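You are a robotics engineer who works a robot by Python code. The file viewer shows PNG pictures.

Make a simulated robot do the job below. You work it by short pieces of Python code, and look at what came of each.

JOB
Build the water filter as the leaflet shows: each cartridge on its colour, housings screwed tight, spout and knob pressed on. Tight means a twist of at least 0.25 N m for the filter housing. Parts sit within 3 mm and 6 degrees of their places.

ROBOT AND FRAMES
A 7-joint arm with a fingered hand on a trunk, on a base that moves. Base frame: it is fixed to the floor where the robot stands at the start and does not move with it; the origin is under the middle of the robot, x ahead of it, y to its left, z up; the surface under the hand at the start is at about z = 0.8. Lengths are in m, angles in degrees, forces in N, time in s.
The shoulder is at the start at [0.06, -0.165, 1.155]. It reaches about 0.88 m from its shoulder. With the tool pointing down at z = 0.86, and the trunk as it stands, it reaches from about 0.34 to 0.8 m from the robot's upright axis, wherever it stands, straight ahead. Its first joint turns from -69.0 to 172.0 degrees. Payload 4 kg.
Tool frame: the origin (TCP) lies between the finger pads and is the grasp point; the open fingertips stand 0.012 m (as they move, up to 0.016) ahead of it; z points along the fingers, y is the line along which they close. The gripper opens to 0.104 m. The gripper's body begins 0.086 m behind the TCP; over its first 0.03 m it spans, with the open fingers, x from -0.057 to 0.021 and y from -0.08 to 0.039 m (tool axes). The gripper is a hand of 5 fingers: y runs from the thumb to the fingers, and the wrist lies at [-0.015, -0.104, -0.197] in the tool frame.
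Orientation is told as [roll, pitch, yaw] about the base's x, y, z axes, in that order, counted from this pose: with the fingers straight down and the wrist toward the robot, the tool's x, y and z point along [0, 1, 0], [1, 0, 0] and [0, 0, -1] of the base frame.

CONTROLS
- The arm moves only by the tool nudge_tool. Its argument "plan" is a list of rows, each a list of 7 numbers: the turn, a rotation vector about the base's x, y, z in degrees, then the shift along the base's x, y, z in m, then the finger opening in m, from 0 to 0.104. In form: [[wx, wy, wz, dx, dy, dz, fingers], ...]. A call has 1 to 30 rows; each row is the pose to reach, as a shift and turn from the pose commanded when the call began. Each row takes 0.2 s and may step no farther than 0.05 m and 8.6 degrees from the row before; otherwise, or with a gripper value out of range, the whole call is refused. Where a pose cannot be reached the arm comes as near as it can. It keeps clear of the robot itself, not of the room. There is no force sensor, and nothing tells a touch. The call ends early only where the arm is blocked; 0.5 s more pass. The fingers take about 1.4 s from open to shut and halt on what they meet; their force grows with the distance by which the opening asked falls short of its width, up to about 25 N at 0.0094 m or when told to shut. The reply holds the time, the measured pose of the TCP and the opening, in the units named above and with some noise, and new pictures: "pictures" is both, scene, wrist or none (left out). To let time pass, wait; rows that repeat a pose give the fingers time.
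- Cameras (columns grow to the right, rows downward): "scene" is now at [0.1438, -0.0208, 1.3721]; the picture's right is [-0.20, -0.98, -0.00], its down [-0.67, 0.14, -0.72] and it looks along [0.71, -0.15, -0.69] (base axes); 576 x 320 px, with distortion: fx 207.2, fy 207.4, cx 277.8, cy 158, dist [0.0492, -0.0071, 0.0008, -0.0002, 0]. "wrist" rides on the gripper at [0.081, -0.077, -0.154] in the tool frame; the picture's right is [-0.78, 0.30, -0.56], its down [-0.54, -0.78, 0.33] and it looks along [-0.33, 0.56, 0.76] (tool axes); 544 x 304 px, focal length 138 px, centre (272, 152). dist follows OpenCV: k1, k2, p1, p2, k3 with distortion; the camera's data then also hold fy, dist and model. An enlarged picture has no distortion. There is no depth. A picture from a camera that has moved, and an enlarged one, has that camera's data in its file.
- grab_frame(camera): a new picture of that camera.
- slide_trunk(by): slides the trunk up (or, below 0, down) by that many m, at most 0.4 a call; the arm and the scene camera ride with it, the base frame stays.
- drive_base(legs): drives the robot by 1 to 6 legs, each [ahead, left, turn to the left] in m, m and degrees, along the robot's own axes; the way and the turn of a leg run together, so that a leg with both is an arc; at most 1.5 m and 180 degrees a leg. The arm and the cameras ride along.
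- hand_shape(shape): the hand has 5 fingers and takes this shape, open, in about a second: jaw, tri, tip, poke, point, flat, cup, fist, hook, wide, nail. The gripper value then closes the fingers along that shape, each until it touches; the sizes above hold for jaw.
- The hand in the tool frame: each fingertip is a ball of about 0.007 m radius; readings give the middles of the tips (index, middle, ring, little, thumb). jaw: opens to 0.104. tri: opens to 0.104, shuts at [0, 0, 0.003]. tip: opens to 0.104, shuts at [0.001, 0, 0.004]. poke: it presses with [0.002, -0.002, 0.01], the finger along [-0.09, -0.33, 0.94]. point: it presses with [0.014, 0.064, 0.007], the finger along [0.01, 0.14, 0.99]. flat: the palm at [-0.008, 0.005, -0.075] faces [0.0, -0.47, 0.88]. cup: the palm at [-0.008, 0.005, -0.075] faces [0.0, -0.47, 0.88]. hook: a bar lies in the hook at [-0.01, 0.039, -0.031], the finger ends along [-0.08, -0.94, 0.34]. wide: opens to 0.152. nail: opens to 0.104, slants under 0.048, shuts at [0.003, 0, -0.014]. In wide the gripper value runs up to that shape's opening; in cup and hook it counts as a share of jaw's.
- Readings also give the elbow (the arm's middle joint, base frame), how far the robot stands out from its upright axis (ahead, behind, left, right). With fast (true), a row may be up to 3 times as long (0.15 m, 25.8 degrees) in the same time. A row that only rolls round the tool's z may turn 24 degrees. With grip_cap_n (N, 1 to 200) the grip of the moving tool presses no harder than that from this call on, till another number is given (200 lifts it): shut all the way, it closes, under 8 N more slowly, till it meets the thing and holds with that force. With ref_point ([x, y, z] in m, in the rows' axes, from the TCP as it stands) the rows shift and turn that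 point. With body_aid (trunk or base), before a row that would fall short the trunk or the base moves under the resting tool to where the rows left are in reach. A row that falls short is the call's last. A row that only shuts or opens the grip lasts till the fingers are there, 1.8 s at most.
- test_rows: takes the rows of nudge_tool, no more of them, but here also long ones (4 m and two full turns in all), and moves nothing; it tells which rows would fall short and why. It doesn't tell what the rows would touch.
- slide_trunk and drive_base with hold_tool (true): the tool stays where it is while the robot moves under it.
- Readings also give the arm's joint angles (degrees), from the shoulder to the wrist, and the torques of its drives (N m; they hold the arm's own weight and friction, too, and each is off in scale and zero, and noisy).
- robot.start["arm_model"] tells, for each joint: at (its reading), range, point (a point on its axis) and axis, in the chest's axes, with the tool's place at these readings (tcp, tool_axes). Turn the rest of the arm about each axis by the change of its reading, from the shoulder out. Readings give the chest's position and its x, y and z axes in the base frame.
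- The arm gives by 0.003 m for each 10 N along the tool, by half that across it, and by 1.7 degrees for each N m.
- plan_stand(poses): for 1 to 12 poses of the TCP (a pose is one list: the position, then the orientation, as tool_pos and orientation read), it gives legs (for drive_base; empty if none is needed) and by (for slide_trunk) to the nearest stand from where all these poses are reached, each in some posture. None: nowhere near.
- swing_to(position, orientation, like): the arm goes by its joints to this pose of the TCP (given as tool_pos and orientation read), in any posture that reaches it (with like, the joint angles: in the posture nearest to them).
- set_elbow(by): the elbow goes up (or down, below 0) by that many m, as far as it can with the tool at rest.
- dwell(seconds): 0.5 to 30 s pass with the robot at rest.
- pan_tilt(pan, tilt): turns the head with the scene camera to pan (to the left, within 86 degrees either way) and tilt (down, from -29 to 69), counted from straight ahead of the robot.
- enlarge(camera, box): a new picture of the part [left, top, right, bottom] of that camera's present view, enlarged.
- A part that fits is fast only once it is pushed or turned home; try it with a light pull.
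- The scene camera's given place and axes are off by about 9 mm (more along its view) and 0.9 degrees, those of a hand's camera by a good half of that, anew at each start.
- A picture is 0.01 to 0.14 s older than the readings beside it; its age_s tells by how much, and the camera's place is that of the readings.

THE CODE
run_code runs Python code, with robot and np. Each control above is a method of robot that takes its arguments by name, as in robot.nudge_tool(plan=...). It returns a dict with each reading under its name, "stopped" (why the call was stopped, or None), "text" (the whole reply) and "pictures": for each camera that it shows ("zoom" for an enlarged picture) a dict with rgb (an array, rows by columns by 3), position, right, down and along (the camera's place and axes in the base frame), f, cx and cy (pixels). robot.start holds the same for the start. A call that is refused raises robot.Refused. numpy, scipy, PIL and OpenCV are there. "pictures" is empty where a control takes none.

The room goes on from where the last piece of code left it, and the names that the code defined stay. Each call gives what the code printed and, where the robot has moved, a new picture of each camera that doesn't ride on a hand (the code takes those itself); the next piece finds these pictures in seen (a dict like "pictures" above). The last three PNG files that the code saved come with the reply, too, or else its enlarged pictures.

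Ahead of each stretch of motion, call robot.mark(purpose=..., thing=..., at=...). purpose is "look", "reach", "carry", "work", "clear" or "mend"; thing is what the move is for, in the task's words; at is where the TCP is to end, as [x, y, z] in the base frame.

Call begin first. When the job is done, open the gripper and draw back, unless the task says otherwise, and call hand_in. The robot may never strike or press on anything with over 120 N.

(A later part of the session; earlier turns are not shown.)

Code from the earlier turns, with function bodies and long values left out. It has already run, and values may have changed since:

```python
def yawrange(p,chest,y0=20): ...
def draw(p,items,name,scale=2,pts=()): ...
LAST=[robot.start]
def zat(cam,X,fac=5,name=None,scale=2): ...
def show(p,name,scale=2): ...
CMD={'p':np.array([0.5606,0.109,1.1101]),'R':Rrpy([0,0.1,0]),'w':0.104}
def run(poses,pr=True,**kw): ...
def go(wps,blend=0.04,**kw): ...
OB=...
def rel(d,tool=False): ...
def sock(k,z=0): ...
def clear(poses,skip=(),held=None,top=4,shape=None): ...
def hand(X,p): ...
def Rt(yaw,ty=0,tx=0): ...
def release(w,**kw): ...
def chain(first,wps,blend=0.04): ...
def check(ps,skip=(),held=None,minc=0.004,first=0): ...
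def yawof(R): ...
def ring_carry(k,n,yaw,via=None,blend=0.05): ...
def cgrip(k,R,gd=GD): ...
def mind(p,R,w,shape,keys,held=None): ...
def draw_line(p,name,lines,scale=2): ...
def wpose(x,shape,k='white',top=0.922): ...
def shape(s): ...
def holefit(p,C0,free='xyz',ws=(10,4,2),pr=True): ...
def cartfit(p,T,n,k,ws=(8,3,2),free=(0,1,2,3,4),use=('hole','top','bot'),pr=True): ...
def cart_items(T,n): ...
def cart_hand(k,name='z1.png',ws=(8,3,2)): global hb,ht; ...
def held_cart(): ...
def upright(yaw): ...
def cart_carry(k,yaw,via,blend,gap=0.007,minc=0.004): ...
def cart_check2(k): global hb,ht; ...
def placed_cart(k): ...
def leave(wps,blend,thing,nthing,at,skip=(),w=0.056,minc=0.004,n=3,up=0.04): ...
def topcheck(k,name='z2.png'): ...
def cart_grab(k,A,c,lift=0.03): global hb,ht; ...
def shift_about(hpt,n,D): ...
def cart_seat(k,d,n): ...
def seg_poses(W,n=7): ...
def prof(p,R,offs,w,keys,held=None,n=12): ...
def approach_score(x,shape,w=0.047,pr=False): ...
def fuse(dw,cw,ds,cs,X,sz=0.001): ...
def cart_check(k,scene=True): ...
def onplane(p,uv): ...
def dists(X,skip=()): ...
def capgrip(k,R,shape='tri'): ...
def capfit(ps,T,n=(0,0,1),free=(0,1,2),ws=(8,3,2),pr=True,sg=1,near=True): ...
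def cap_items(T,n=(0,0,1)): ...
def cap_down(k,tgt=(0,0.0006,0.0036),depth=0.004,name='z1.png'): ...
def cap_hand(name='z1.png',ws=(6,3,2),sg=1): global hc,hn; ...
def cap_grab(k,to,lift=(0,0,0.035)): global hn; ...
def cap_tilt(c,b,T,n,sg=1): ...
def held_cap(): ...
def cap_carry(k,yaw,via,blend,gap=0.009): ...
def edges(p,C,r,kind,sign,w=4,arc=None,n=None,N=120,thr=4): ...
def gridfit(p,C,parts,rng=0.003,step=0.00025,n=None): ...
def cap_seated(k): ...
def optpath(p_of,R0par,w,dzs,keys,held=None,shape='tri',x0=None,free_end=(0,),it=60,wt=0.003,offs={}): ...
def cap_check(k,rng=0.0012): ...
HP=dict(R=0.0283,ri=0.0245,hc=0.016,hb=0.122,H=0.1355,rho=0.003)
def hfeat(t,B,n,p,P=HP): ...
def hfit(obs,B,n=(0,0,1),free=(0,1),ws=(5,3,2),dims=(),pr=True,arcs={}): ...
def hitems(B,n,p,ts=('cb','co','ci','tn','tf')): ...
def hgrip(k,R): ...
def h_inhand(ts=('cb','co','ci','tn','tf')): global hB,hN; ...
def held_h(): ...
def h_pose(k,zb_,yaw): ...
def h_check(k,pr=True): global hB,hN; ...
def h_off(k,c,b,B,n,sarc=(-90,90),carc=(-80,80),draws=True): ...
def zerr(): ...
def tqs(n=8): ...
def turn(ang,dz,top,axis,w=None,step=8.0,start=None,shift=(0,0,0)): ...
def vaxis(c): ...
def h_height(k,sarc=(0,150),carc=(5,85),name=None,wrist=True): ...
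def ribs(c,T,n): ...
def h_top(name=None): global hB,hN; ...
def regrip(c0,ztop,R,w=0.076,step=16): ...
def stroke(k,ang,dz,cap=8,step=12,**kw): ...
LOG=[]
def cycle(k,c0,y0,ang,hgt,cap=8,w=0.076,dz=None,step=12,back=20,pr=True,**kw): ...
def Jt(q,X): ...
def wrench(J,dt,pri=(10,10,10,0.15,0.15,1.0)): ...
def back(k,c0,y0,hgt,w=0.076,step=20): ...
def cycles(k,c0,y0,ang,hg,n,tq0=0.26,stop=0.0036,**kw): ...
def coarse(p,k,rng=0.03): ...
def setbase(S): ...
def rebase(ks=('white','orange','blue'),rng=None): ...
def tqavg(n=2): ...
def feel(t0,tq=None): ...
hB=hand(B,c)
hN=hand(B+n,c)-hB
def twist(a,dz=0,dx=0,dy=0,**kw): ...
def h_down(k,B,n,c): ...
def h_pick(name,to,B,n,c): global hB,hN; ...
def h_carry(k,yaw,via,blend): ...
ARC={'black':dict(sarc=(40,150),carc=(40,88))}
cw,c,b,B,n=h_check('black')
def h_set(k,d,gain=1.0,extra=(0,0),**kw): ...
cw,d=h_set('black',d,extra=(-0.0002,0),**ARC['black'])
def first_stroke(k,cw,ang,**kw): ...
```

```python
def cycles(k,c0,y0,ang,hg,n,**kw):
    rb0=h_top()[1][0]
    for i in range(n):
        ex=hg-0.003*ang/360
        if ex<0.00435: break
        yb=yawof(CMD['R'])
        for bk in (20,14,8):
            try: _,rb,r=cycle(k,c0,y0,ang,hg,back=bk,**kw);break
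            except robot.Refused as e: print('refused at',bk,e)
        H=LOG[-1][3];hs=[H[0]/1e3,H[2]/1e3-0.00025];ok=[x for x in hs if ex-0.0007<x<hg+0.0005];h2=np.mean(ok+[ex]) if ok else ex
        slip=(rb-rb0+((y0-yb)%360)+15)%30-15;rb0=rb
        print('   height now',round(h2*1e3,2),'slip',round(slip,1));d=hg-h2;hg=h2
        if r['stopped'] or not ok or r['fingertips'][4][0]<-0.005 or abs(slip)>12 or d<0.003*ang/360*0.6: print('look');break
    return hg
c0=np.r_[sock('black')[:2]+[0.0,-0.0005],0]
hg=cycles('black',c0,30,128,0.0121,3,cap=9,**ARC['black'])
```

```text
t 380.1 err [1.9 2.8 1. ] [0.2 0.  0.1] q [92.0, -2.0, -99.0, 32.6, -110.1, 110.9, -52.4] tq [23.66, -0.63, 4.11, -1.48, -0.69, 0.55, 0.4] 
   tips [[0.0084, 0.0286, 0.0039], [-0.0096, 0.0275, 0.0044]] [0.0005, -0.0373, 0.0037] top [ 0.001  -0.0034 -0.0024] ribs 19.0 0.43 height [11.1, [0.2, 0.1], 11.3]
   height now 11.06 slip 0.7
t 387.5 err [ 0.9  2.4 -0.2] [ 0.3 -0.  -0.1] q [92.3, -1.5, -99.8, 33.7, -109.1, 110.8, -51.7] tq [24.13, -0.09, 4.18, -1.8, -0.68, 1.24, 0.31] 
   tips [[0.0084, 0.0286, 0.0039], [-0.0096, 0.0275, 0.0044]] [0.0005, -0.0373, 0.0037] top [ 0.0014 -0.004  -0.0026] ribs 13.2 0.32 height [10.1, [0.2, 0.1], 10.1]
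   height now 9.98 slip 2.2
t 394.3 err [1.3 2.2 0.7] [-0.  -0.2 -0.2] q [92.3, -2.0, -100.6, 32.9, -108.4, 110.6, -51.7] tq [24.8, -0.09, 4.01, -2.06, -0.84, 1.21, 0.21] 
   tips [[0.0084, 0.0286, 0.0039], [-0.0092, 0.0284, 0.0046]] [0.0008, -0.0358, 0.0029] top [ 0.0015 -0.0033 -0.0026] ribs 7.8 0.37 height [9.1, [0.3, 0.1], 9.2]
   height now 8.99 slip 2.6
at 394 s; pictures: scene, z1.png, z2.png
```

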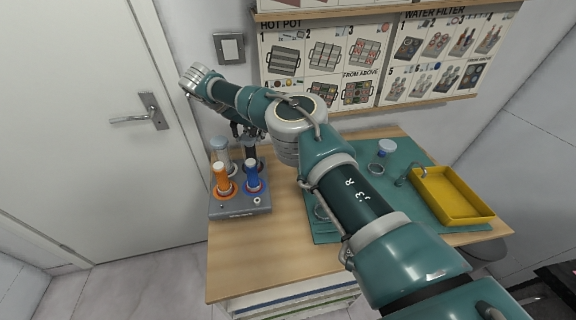

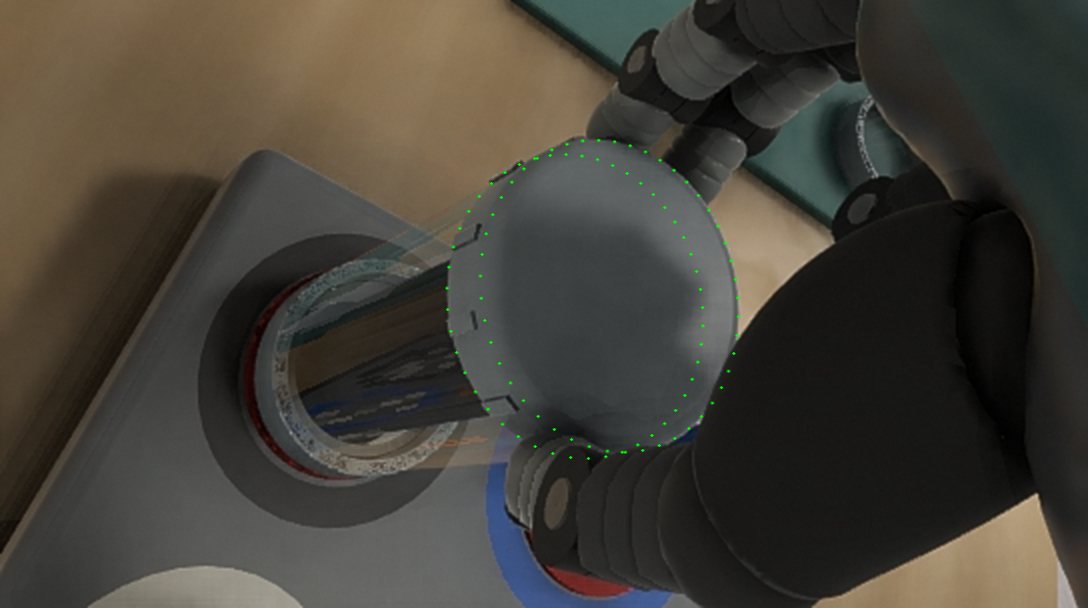

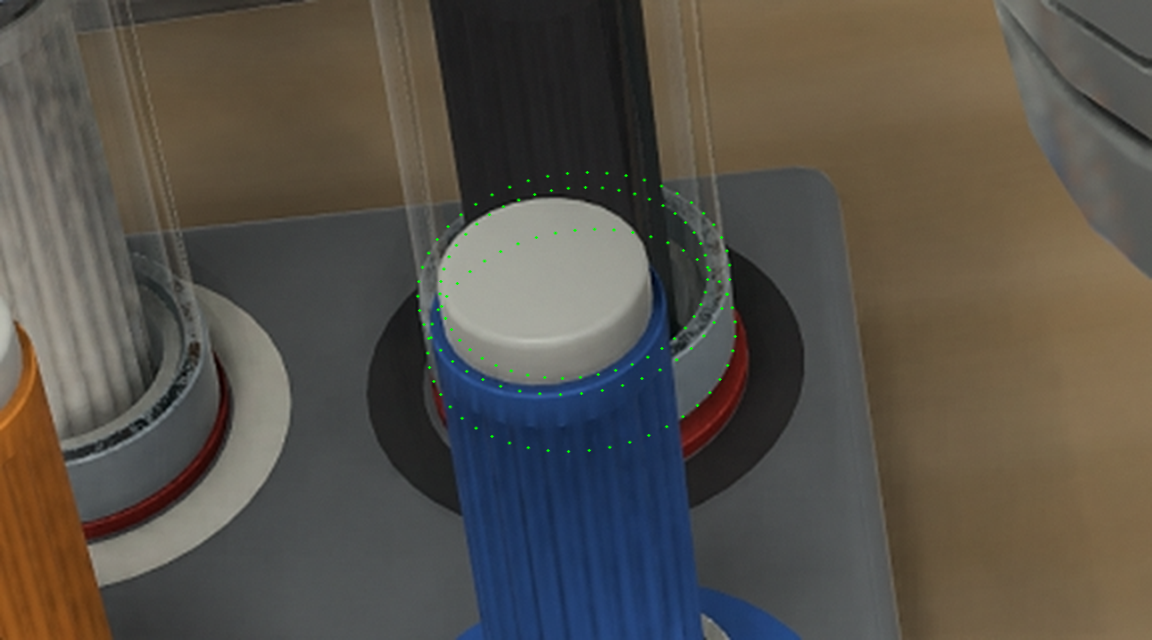

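```python
TOP=np.array([0.0009,-0.0035,-0.0048])
hg=cycles('black',c0,30,128,hg,4,cap=9,**ARC['black'])
```

```text
t 401.3 err [2.7 0.5 0.7] [ 0.2 -0.2 -0.2] q [92.3, -1.7, -101.1, 33.3, -108.0, 110.2, -51.4] tq [24.44, -0.4, 3.79, -2.21, -0.94, 0.98, 0.36] 
   tips [[0.0084, 0.0286, 0.0039], [-0.0089, 0.0279, 0.0036]] [-0.001, -0.0372, 0.003] top [ 0.0013 -0.004  -0.0033] ribs 1.9 0.42 height [8.0, [0.2, 0.0], 8.1]
   height now 7.92 slip 2.1
t 408.1 err [1.9 2.3 1.1] [ 0.2 -0.1 -0.2] q [92.7, -1.9, -102.7, 33.2, -106.2, 109.6, -51.2] tq [23.72, 0.74, 3.85, -2.4, -1.04, 0.68, 0.32] 
   tips [[0.0093, 0.0298, 0.003], [-0.0089, 0.0279, 0.0036]] [-0.0012, -0.0359, 0.0032] top [ 0.0019 -0.0033 -0.0034] ribs 27.1 0.5 height [6.8, [0.2, 0.1], 7.0]
   height now 6.8 slip 3.2
t 415.1 err [1.8 1.9 0.4] [ 0.3 -0.2 -0.5] q [92.7, -1.9, -102.9, 33.0, -105.9, 109.6, -51.1] tq [23.84, 0.14, 3.76, -2.31, -0.79, 1.08, 0.29] 
   tips [[0.0087, 0.0277, 0.0042], [-0.0089, 0.0279, 0.0036]] [0.0, -0.0372, 0.0024] top [ 0.0012 -0.0044 -0.0032] ribs 23.0 0.39 height [5.6, [0.2, 0.0], 6.0]
   height now 5.7 slip 3.9
t 422.4 err [1.3 1.5 0.9] [ 0.4 -0.1 -0.2] q [93.4, -1.9, -105.2, 33.5, -103.5, 108.8, -50.9] tq [24.27, -0.58, 4.23, -2.25, -0.74, 1.06, 0.26] 
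   tips [[0.0087, 0.0277, 0.0042], [-0.0089, 0.0279, 0.0036]] [0.0, -0.0372, 0.0024] top [ 0.0016 -0.0044 -0.0035] ribs 15.3 0.42 height [4.6, [0.1, 0.2], 4.9]
   height now 4.63 slip 0.3
at 422 s; pictures: scene, z1.png, z2.png
```

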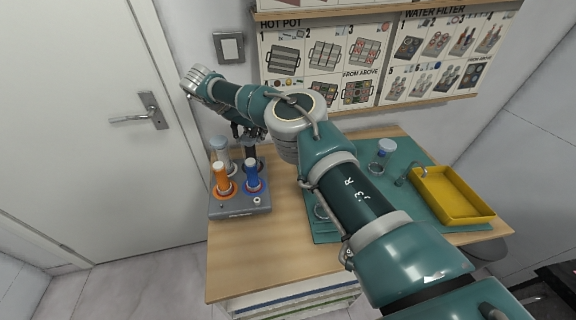

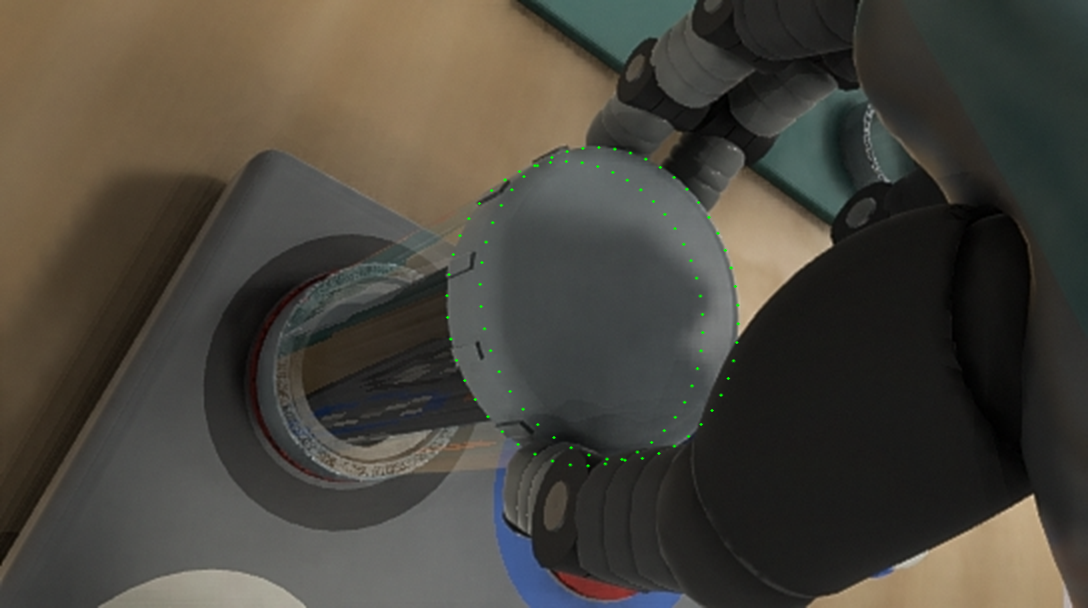

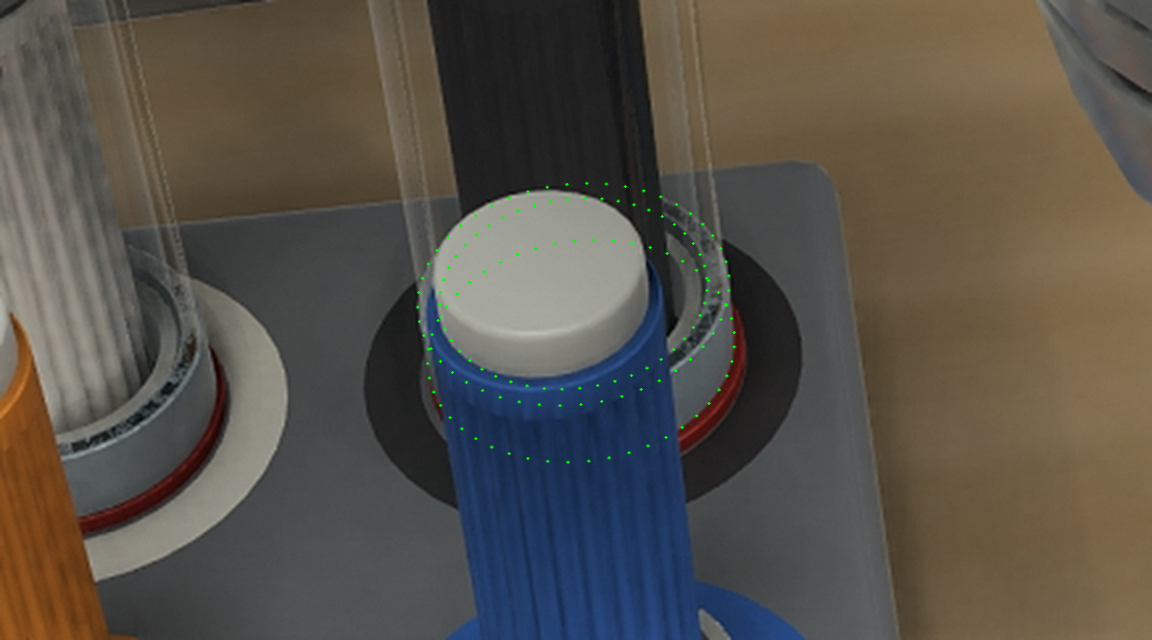

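```python
def finish(k,c0,y0,hg,free,**kw):
    robot.mark(purpose='work',thing='filter housing',at=list(map(float,sock(k,0.974))))
    for st in (20,14,8):
        try: run(back(k,c0,y0,hg,step=st),pr=False);break
        except robot.Refused as e: print('refused',st)
    rb0=h_top()[1][0];to=np.array(LAST[0]['joint torques'])
    r=run([(CMD['p'],CMD['R'],0.0)]+turn(-free,-0.003*free/360-0.0008,TOP,-CMD['R'][:,2],w=0.0,step=12),grip_cap_n=18)
    t,rb=h_top('z1.png');print(r['fingertips'][4],t,rb0,rb,h_height(k,name='z2.png',**kw));return rb[0]
def tighten(k,rb0,t0,n=6,**kw):
    M=0;lag=0
    for i in range(n):
        a=12 if (M<0.12 and lag<3) else 6;twist(a,-0.0006);F,M=feel(t0);t,rb=h_top('z1.png');lag=(rb[0]-rb0+6)%30-6;print('   step',a,'top',t,'lag',round(lag,1))
        if (M>0.48 and lag>8) or np.hypot(F[0],F[1])>8 or lag>19 or LAST[0]['fingertips'][4][0]<-0.008: break
        if lag<2 and M<0.1: t0=0.5*t0+0.5*np.array(LAST[0]['joint torques'])
    print(h_height(k,name='z2.png',**kw));return t0
rb0=finish('black',c0,30,hg,56,**ARC['black']);t0=np.array(LAST[0]['joint torques'])
```

```text
t 429.2 pos [0.7233, 0.0833, 0.9729] ori [0.1, -0.4, -26.2] w 0.0467 err mm [ 1.   1.8 -0.3] deg [ 0.2 -0.4 -0.2] 
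  q [100.2, 23.3, -109.1, 79.6, -116.4, 73.5, -90.2] tq [22.16, -0.64, 7.1, -3.08, -0.99, 0.37, 0.21] chz 1.1889
[0.0003, -0.035, 0.0038] [ 0.0014 -0.003  -0.0052] 7.0 (np.float64(8.0), np.float64(0.33)) [np.float64(4.3), array([0.1, 0.1]), np.float64(4.4)]
at 429 s; pictures: scene, z1.png, z2.png
```

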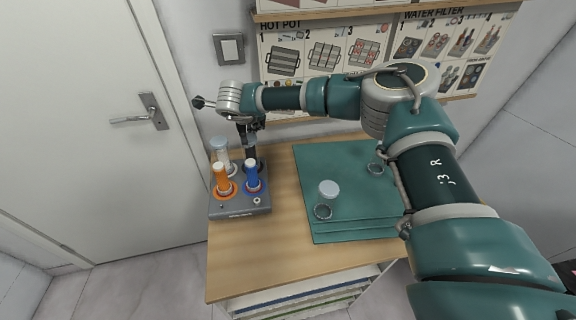

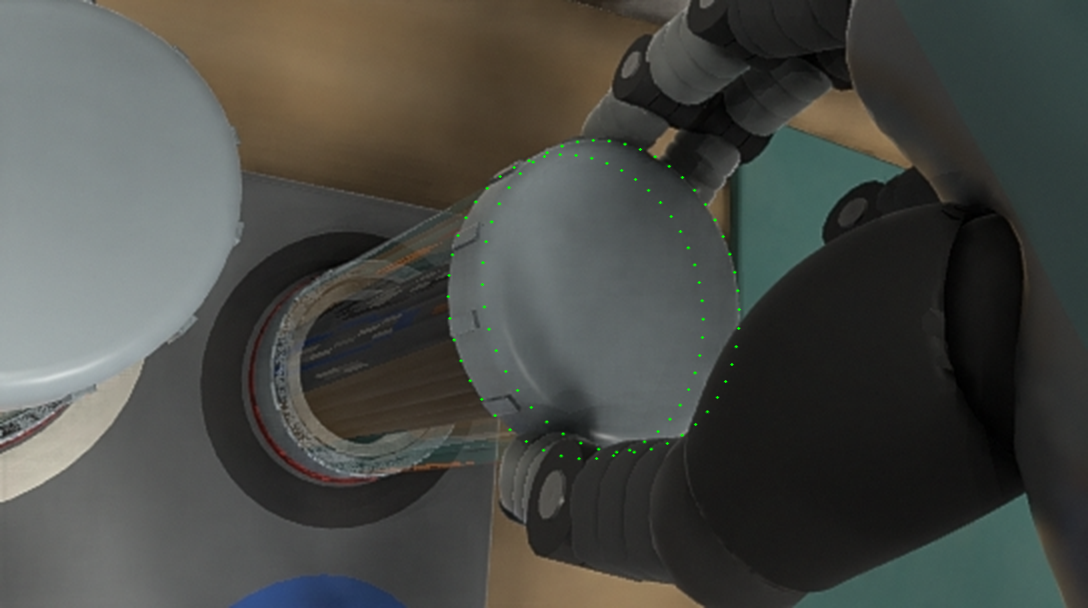

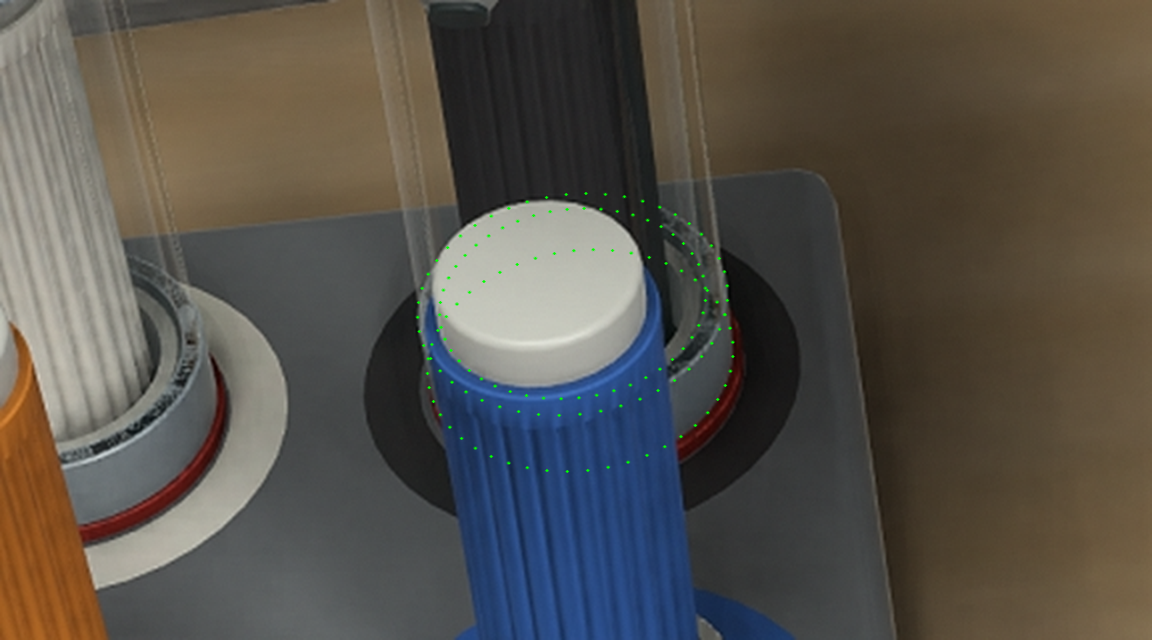

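```python
t0=tighten('black',rb0,t0,**ARC['black'])
```

```text
force tool [-0.9  0.7 -0.1] twist cw -0.03 +- 0.1 | yaw err -0.1 pos err [1.1 1.8 0.2] tips [[0.0092, 0.0294, 0.0041], [-0.0093, 0.0283, 0.0038]] [0.0005, -0.0357, 0.0028] tq [22.4, -0.56, 6.53, -3.36, -1.18, 0.62, 0.15]
   step 12 top [ 0.0013 -0.0028 -0.0044] lag 0.3
  force tool [-2.3  0.3 -0.6] twist cw 0.21 +- 0.1 | yaw err -0.1 pos err [0.8 1.6 1.6] tips [[0.0092, 0.0294, 0.0041], [-0.0093, 0.0283, 0.0038]] [0.0005, -0.0357, 0.0028] tq [23.3, 0.53, 5.79, -3.41, -0.95, 1.06, 0.29]
   step 12 top [ 0.0012 -0.0029 -0.0042] lag 0.7
  force tool [-2.4  0.2  1.3] twist cw 0.21 +- 0.11 | yaw err 0.0 pos err [1.3 1.9 2. ] tips [[0.0092, 0.0294, 0.0041], [-0.0093, 0.0283, 0.0038]] [-0.002, -0.0361, 0.0031] tq [21.57, 0.35, 5.59, -2.94, -0.8, 1.07, 0.27]
   step 6 top [ 0.0006 -0.0028 -0.004 ] lag 3.2
  force tool [-2.6 -0.6  3.7] twist cw 0.38 +- 0.11 | yaw err 0.4 pos err [1.2 2.  2.5] tips [[0.0099, 0.0299, 0.0042], [-0.0093, 0.0283, 0.0038]] [-0.002, -0.0361, 0.0031] tq [20.71, 0.33, 4.84, -2.1, -0.28, 0.98, 0.39]
   step 6 top [ 0.0009 -0.0029 -0.0044] lag 3.8
  force tool [-3.3 -0.3  3.3] twist cw 0.6 +- 0.11 | yaw err 0.5 pos err [1.6 2.2 3.1] tips [[0.0099, 0.0299, 0.0042], [-0.0081, 0.0294, 0.0039]] [-0.0033, -0.0346, 0.0029] tq [21.09, 0.43, 4.59, -2.35, -0.23, 1.24, 0.55]
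   step 6 top [ 0.0004 -0.0028 -0.0042] lag 6.0
  force tool [-3.5 -1.1  4.7] twist cw 0.88 +- 0.11 | yaw err 0.8 pos err [2.1 3.1 3.3] tips [[0.0099, 0.0284, 0.0034], [-0.0081, 0.0294, 0.0039]] [-0.0028, -0.0361, 0.0026] tq [19.75, -0.26, 4.81, -2.5, 0.13, 1.28, 0.72]
   step 6 top [ 0.0006 -0.0036 -0.0061] lag 8.0
[np.float64(3.9), array([0.1, 0.1]), np.float64(4.0)]
at 435 s; pictures: scene, z1.png, z2.png
```

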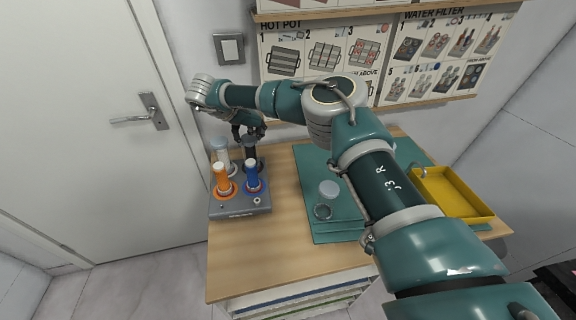

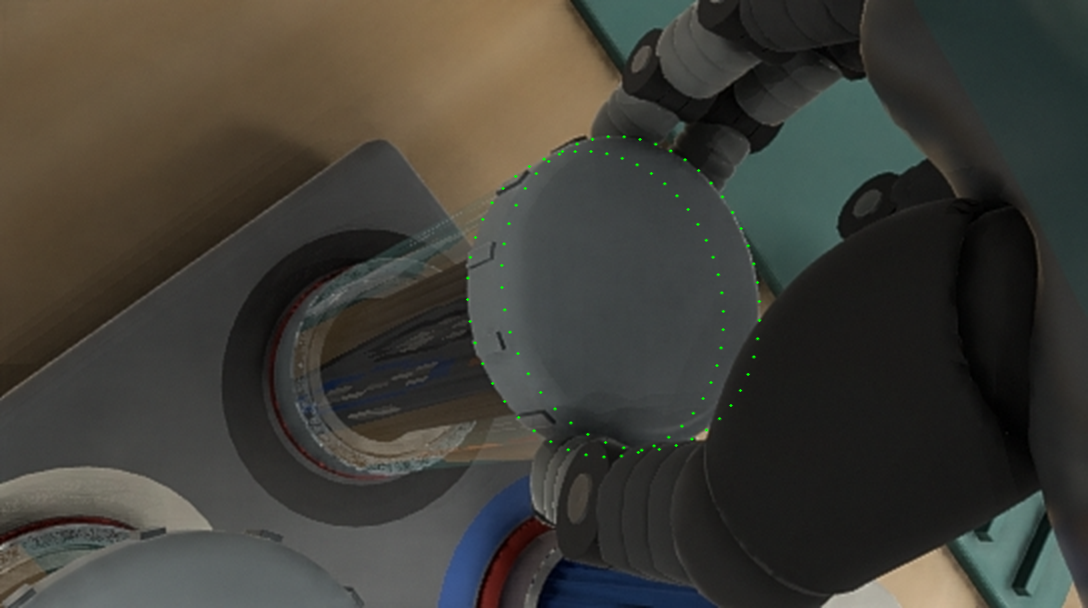

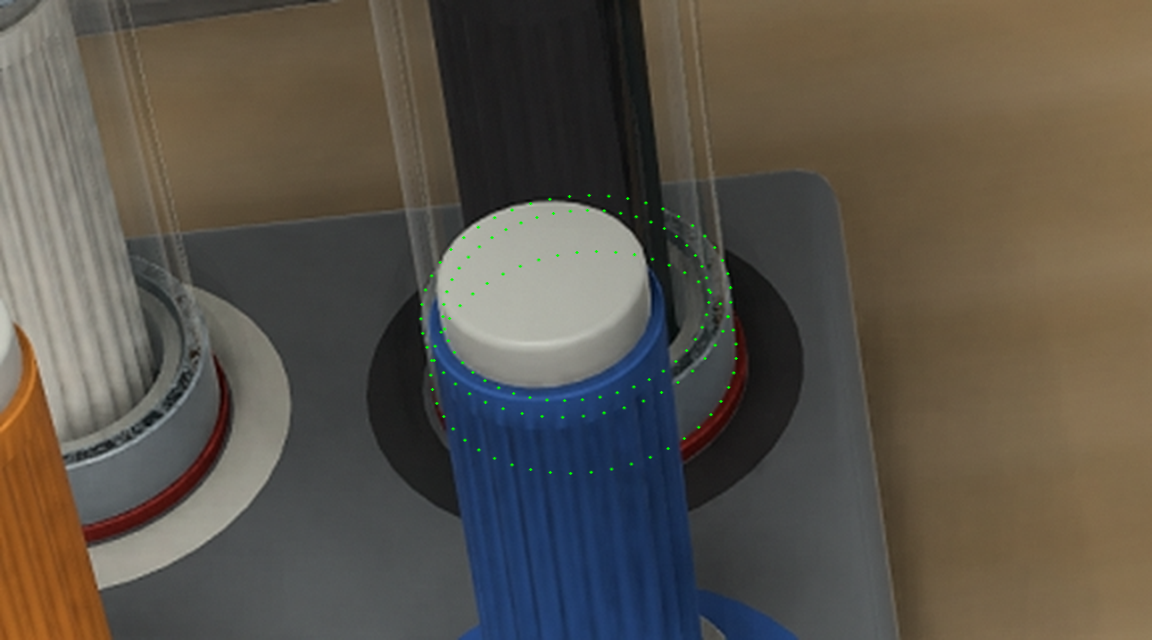

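```python
def to_housing(prev,name,R,via,blend):
    OB['h_'+prev]=[*sock(prev)[:2],0.0293,0.84,0.979];g=hgrip(name,R)+R@[0,0.002,0];p0=CMD['p'].copy()
    ps=chain(release(0.078),[(p0+[0,0,0.037],None,None,0.025)]+via+[(g+[0,0.02,0.078],R),(g+[0,0,0.026],R,None,0.02)],[0.02]+blend+[0.035])
    check(ps,first=2)
    robot.mark(purpose='clear',thing='filter housing',at=list(map(float,ps[2][0])));run(ps[:3],pr=False)
    robot.mark(purpose='reach',thing='filter housing',at=list(map(float,g)));r=run(ps[3:]);print(r['fingertips'])
    rebase(('white','black','orange','blue'))
    X=np.r_[OB[name][:2],0.8112];c=zat('wrist',X+[0,0,0.09],3.2)
    B,n=hfit([(c,('cb','co','ci','tn','tf'))],X,free=(0,1,2));draw(c,hitems(B,n,c),'z1.png');print(hand(B+n*HP['H'],c),hand(B,c));return B,n,c
R=Rt(-32);print(clear([(hgrip('H3',R),R,0.078)]))
B,n,c=to_housing('black','H3',R,[((0.69,-0.02,1.025),Rt(-60))],[0.04])
print(h_height('black',name='z2.png',wrist=False,**ARC['black']))
```

```text
[('H3', (0.0052, 0)), ('spout', (0.0643, 0)), ('spoutfoot', (0.0963, 0)), ('knob', (0.106, 0))]
16 rows: every row is in reach | [('H3', (0.0127, 13)), ('h_black', (0.0146, 0)), ('c_black', (0.0358, 0)), ('h_white', (0.0366, 0))]
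t 440.7 pos [0.6071, -0.3626, 0.9674] ori [0.3, 0.1, -32.2] w 0.0792 err mm [ 2.5  1.4 -0.3] deg [ 0.3 -0.1 -0.2] 
  q [107.3, 77.6, -114.6, 85.4, -113.0, 55.3, -130.7] tq [14.59, -6.47, 9.42, -0.73, -0.34, -0.32, 0.32] chz 1.1889
[[0.0093, 0.0455, 0.0039], [-0.0094, 0.0453, 0.0038], [-0.0249, -0.0069, -0.0555], [-0.0369, -0.0085, -0.0619], [0.0001, -0.0469, 0.0025]]
socket white shift mm [-0.2  0.   0. ] {'do': 107} med 0.09
socket black shift mm [-0.1  0.1  0. ] {'do': 126} med 0.09
socket orange shift mm [-0.  0.  0.] {'do': 170} med 0.11
socket blue shift mm [-0. -0.  0.] {'do': 170} med 0.09
base moved in all by [4.7 8.7] mm -2.04 deg; residual 9e-05
housing bottom [ 0.6033 -0.3622  0.8098] tilt [0. 0.] {} [46, 122, 144, 53, 71] med 0.3
[-0.001  -0.0025  0.0239] [-0.0018 -0.0022  0.1584]
[np.float64(3.9), array([ 0., -0.])]
at 441 s; pictures: scene, z1.png, z2.png
```

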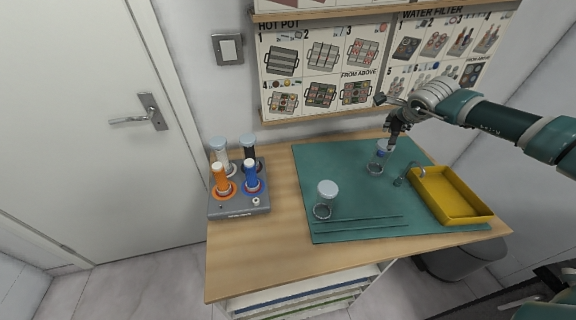

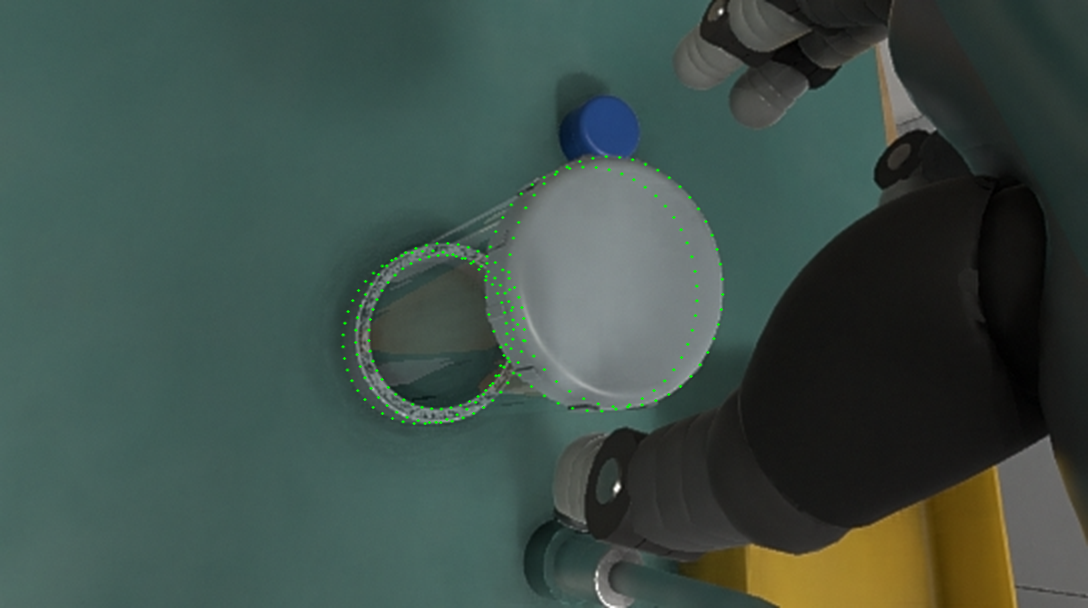

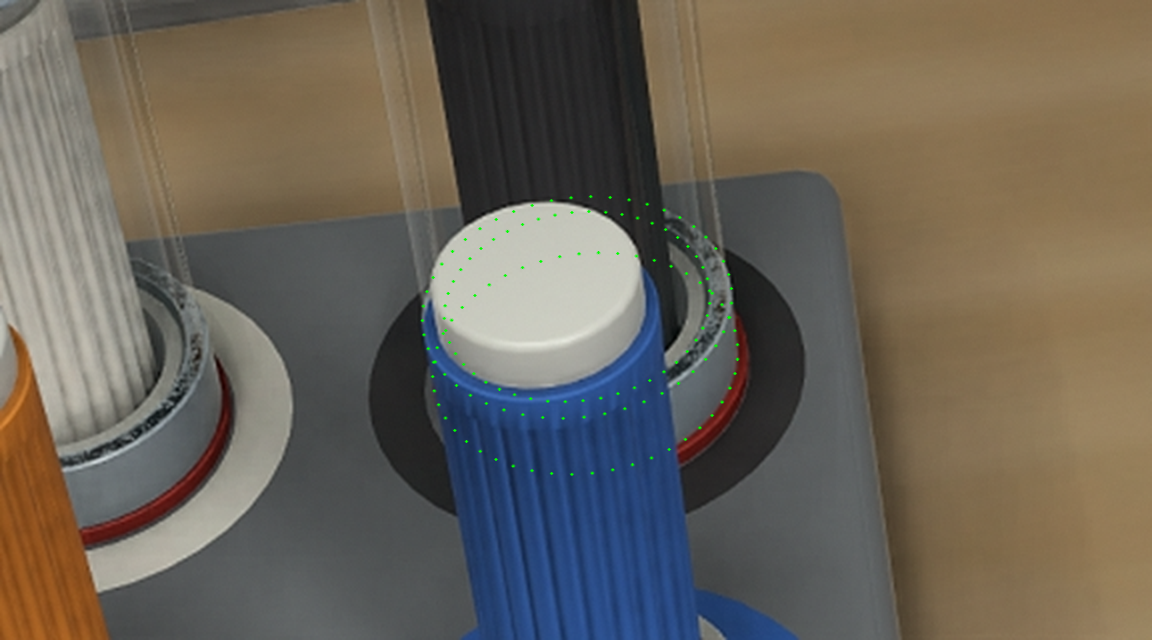

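```python
SP2=zat('wrist',np.array([0.505,-0.395,0.9]),2.0);SP3=zat('scene',np.array([0.50,-0.395,0.885]),5);show(SP3,'z3.png')
out=h_pick('H3','orange',B,n,c)
ch=np.array(LAST[0]['chest position']);print(yawrange(sock('orange',0.975),ch,-10),yawrange(sock('orange',1.1),ch,-10))
for y in range(45,-141,-15):
    Ry=Rt(y);print(y,clear([(sock('orange',0.9785)-Ry@TOP,Ry,0.076)],skip=('c_orange',),top=2))
```

```text
t 442.0 pos [0.6057, -0.3639, 0.9408] ori [0.3, 0.1, -32.2] w 0.0792 err mm [0.9 1.8 1. ] deg [ 0.3 -0.1 -0.2] 
  q [104.0, 77.2, -115.4, 84.8, -114.3, 51.5, -128.7] tq [14.22, -5.28, 8.97, -0.33, -0.38, -0.48, 0.24] chz 1.1889
housing bottom [ 0.6025 -0.3619  0.8092] tilt [0. 0.] {} [44, 133, 150, 55, 51] med 0.35
top in hand [ 0.0007 -0.0029 -0.0033]
t 445.2 pos [0.6066, -0.3646, 0.98] ori [0.3, 0.1, -32.2] w 0.0477 err mm [1.8 1.1 0.2] deg [ 0.3 -0.1 -0.2] 
  q [107.3, 77.9, -112.4, 85.3, -112.5, 57.1, -132.1] tq [15.28, -6.92, 10.47, -0.27, -0.3, -0.51, 0.2] chz 1.1889
[[0.009, 0.0295, 0.004], [-0.0093, 0.0287, 0.0039], [-0.0252, -0.0053, -0.0646], [-0.0364, -0.0052, -0.0701], [-0.0001, -0.036, 0.0023]]
housing bottom [ 0.6025 -0.362   0.8502] tilt [0.47 0.34] {} [63, 99, 101, 49, 51] med 0.2
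in hand: bottom [-0.0015 -0.0036  0.1302] top [ 0.0009 -0.0036 -0.0043] axis [ 0.0176 -0.0001 -0.9998]
housing bottom [ 0.6014 -0.3636  0.8502] tilt [0.53 0.36] {} [71, 154, 147, 56] med 0.26
[-125, 50] [-110, 50]
45 [('h_white', (0.0259, 0)), ('c_white', (0.0392, 0))]
30 [('h_white', (0.0152, 0)), ('c_white', (0.0286, 0))]
15 [('h_white', (0.0082, 0)), ('c_white', (0.0216, 0))]
0 [('h_white', (0.0069, 0)), ('c_white', (0.0203, 0))]
-15 [('h_white', (0.007, 0)), ('c_white', (0.0204, 0))]
-30 [('h_white', (0.0093, 0)), ('c_white', (0.0227, 0))]
-45 [('h_white', (0.017, 0)), ('c_white', (0.0305, 0))]
-60 [('h_white', (0.0281, 0)), ('c_blue', (0.0314, 0))]
-75 [('c_blue', (0.0245, 0)), ('h_white', (0.0406, 0))]
-90 [('c_blue', (0.0233, 0)), ('h_white', (0.0531, 0))]
-105 [('c_blue', (0.0234, 0)), ('h_white', (0.0588, 0))]
-120 [('c_blue', (0.0257, 0)), ('h_white', (0.0474, 0))]
-135 [('c_blue', (0.0333, 0)), ('h_white', (0.0358, 0))]
at 445 s; pictures: scene, z3.png, z1.png, z2.png
```

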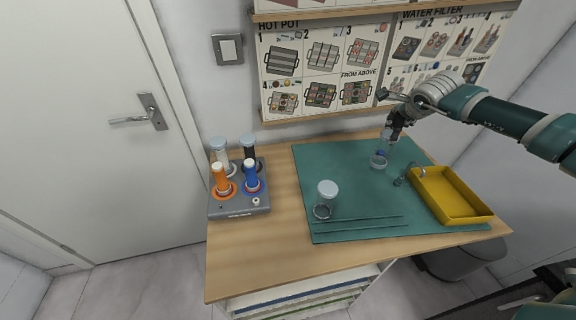

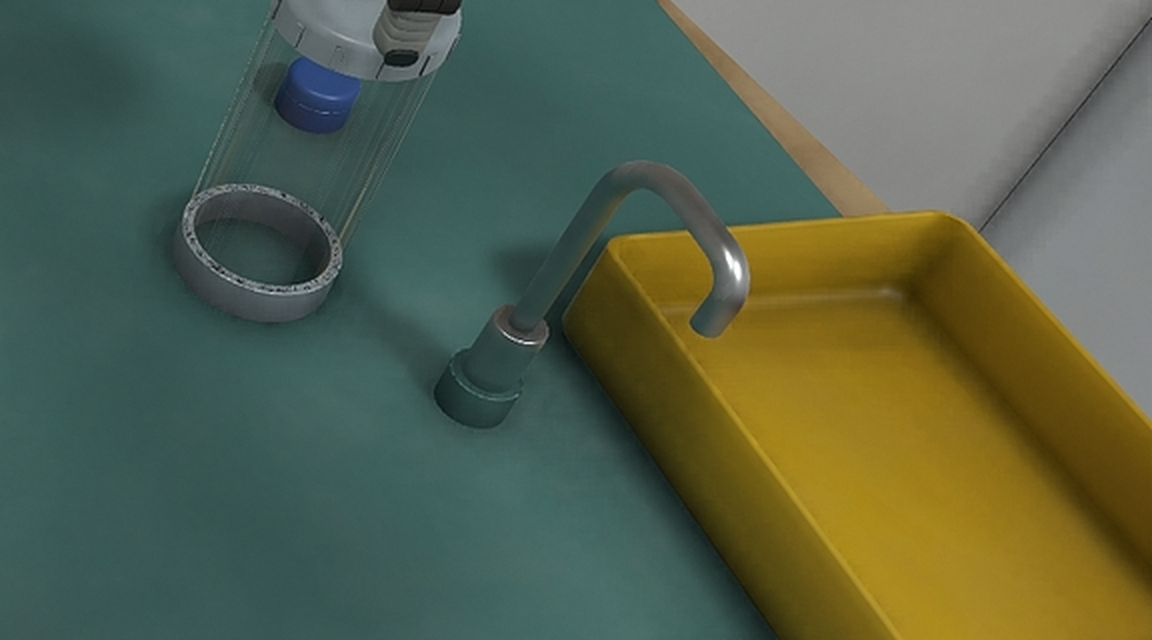

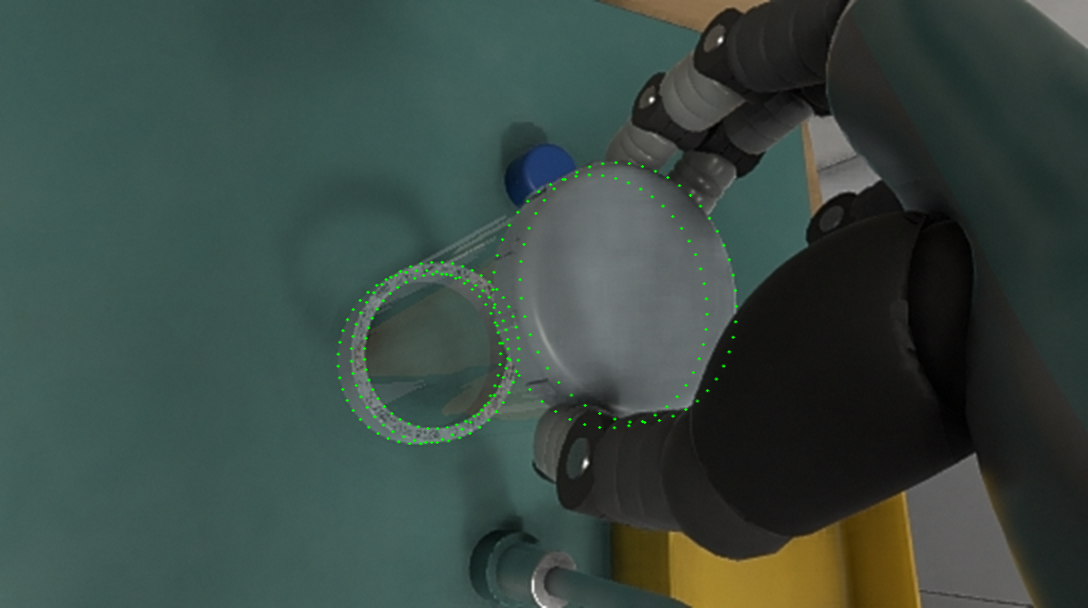

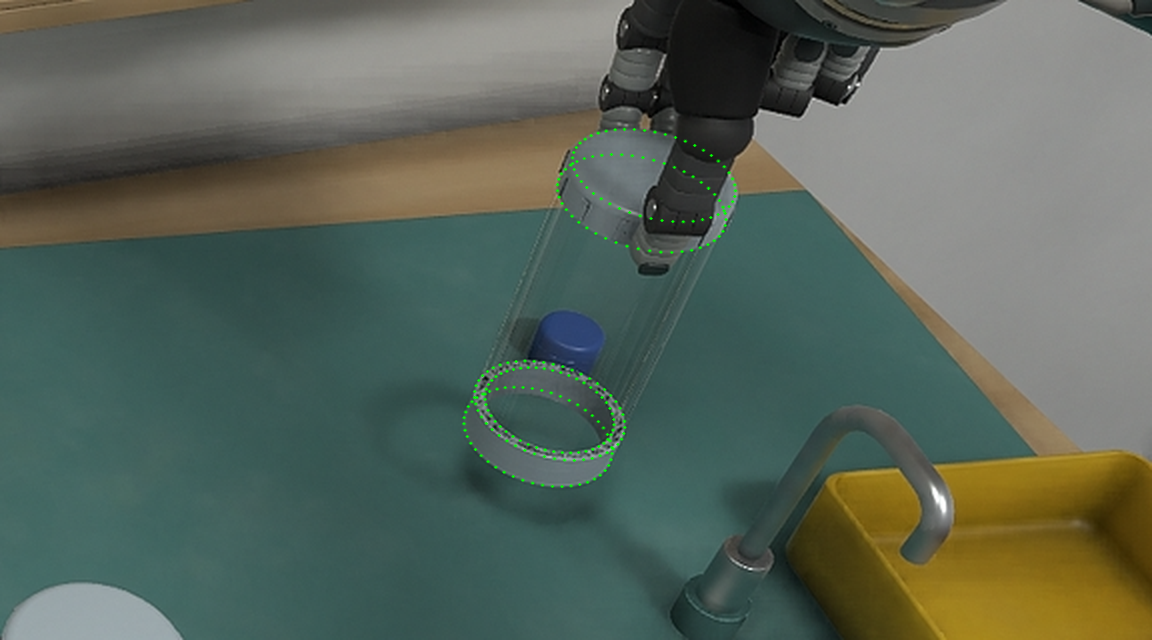

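```python
r=h_carry('orange',44,lambda p,R:[((0.606,-0.33,1.125),None)],[0.07]);print(r['fingertips'],r["joints allow a turn about the tool's z of"])
ARC['orange']=dict(sarc=(-120,120),carc=(-80,80));ARC['blue']=ARC['orange']
cw,c,b,B,n=h_check('orange');d=h_off('orange',c,b,B,n,**ARC['orange'])
```

```text
to own cartridge [('c_orange', (0.006, 22))]
23 rows: every row is in reach | [('base', (0.025, 22)), ('h_white', (0.0317, 22)), ('c_blue', (0.032, 13)), ('h_black', (0.0351, 13))]
t 450.1 pos [0.6434, 0.1933, 0.9949] ori [1.2, -0.1, 43.8] w 0.0479 err mm [ 0.7  0.6 -0.3] deg [ 0.2  0.1 -0.2] 
  q [98.5, 29.6, -101.8, 91.3, -95.2, 46.9, -157.5] tq [22.35, -1.99, 10.66, -0.89, -0.1, -0.83, 0.26] chz 1.1915
[[0.009, 0.0295, 0.004], [-0.0089, 0.0283, 0.0037], [-0.0252, -0.0053, -0.0646], [-0.0364, -0.0052, -0.0701], [-0.0001, -0.036, 0.0023]] [160.0, 0.0]
housing bottom [0.6381 0.1917 0.8657] tilt [ 0.12 -0.17] {} [71, 85, 93, 48, 49] med 0.43
in hand: bottom [-0.0016 -0.0036  0.1305] top [ 0.0009 -0.0037 -0.004 ] axis [ 0.0187 -0.0008 -0.9998]
bottom - plate mm: wrist [-1.1  0.3 24.9] scene [-1.   0.3 24.9] fused [-1.1  0.3 25. ] 1.79 1.96 | socket seen at [-0.1  0.1  0.7] [ 0.2 -0.1  0. ]
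at 450 s; pictures: scene, z1.png, z2.png
```

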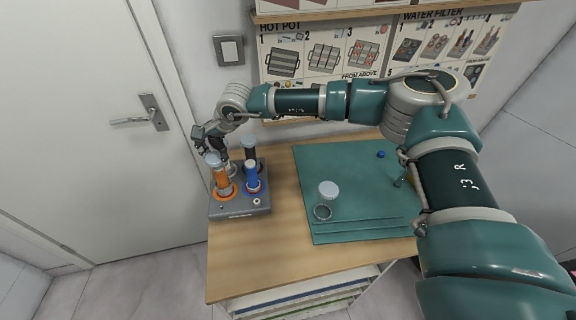

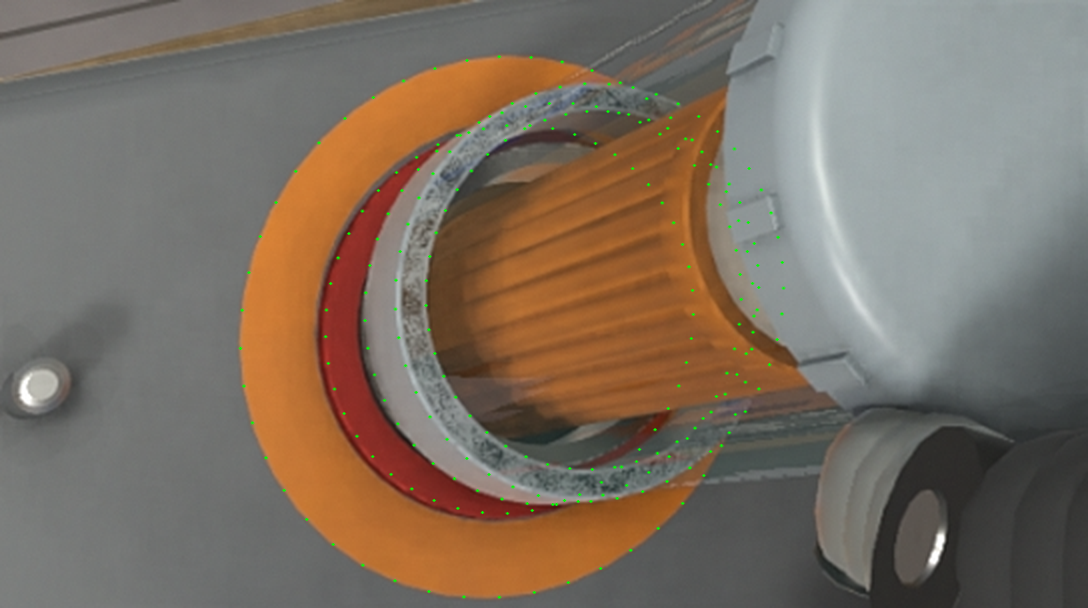

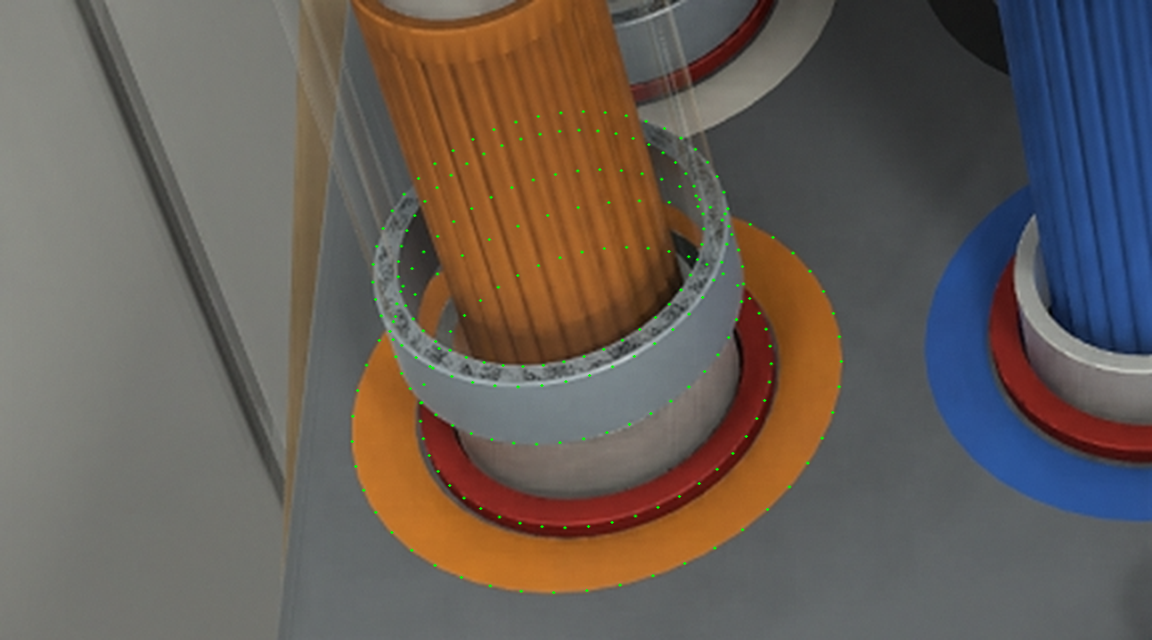

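```python
PIN1=zat('wrist',np.r_[OB['knobpin'][:2],0.85],14);PIN2=zat('scene',np.r_[OB['knobpin'][:2],0.848],24)
cw,d=h_set('orange',d,gain=0.75,**ARC['orange'])
```

```text
t 451.0 pos [0.645, 0.1939, 0.9876] ori [1.2, -0.2, 43.8] w 0.0479 err mm [1.5 1.4 2.9] deg [ 0.3 -0.  -0.2] 
  q [97.7, 29.4, -102.0, 90.5, -95.7, 46.2, -157.7] tq [19.79, -2.61, 9.05, -1.34, 0.05, -0.43, 0.19] chz 1.1915
housing bottom [0.6407 0.1913 0.857 ] tilt [ 0.38 -0.08] {} [70, 80, 95, 46, 51] med 0.47
in hand: bottom [-0.0015 -0.0043  0.1303] top [ 0.0008 -0.0037 -0.0042] axis [ 0.017   0.0044 -0.9998]
bottom - plate mm: wrist [ 1.4  0.2 17.8] scene [ 1.5  0.2 17.8] fused [ 1.3  0.2 18.1] 1.75 2.01 | socket seen at [-0.  -0.2 -0.8] [ 0.2 -0.1  0. ]
at 451 s; pictures: scene, z1.png, z2.png
```

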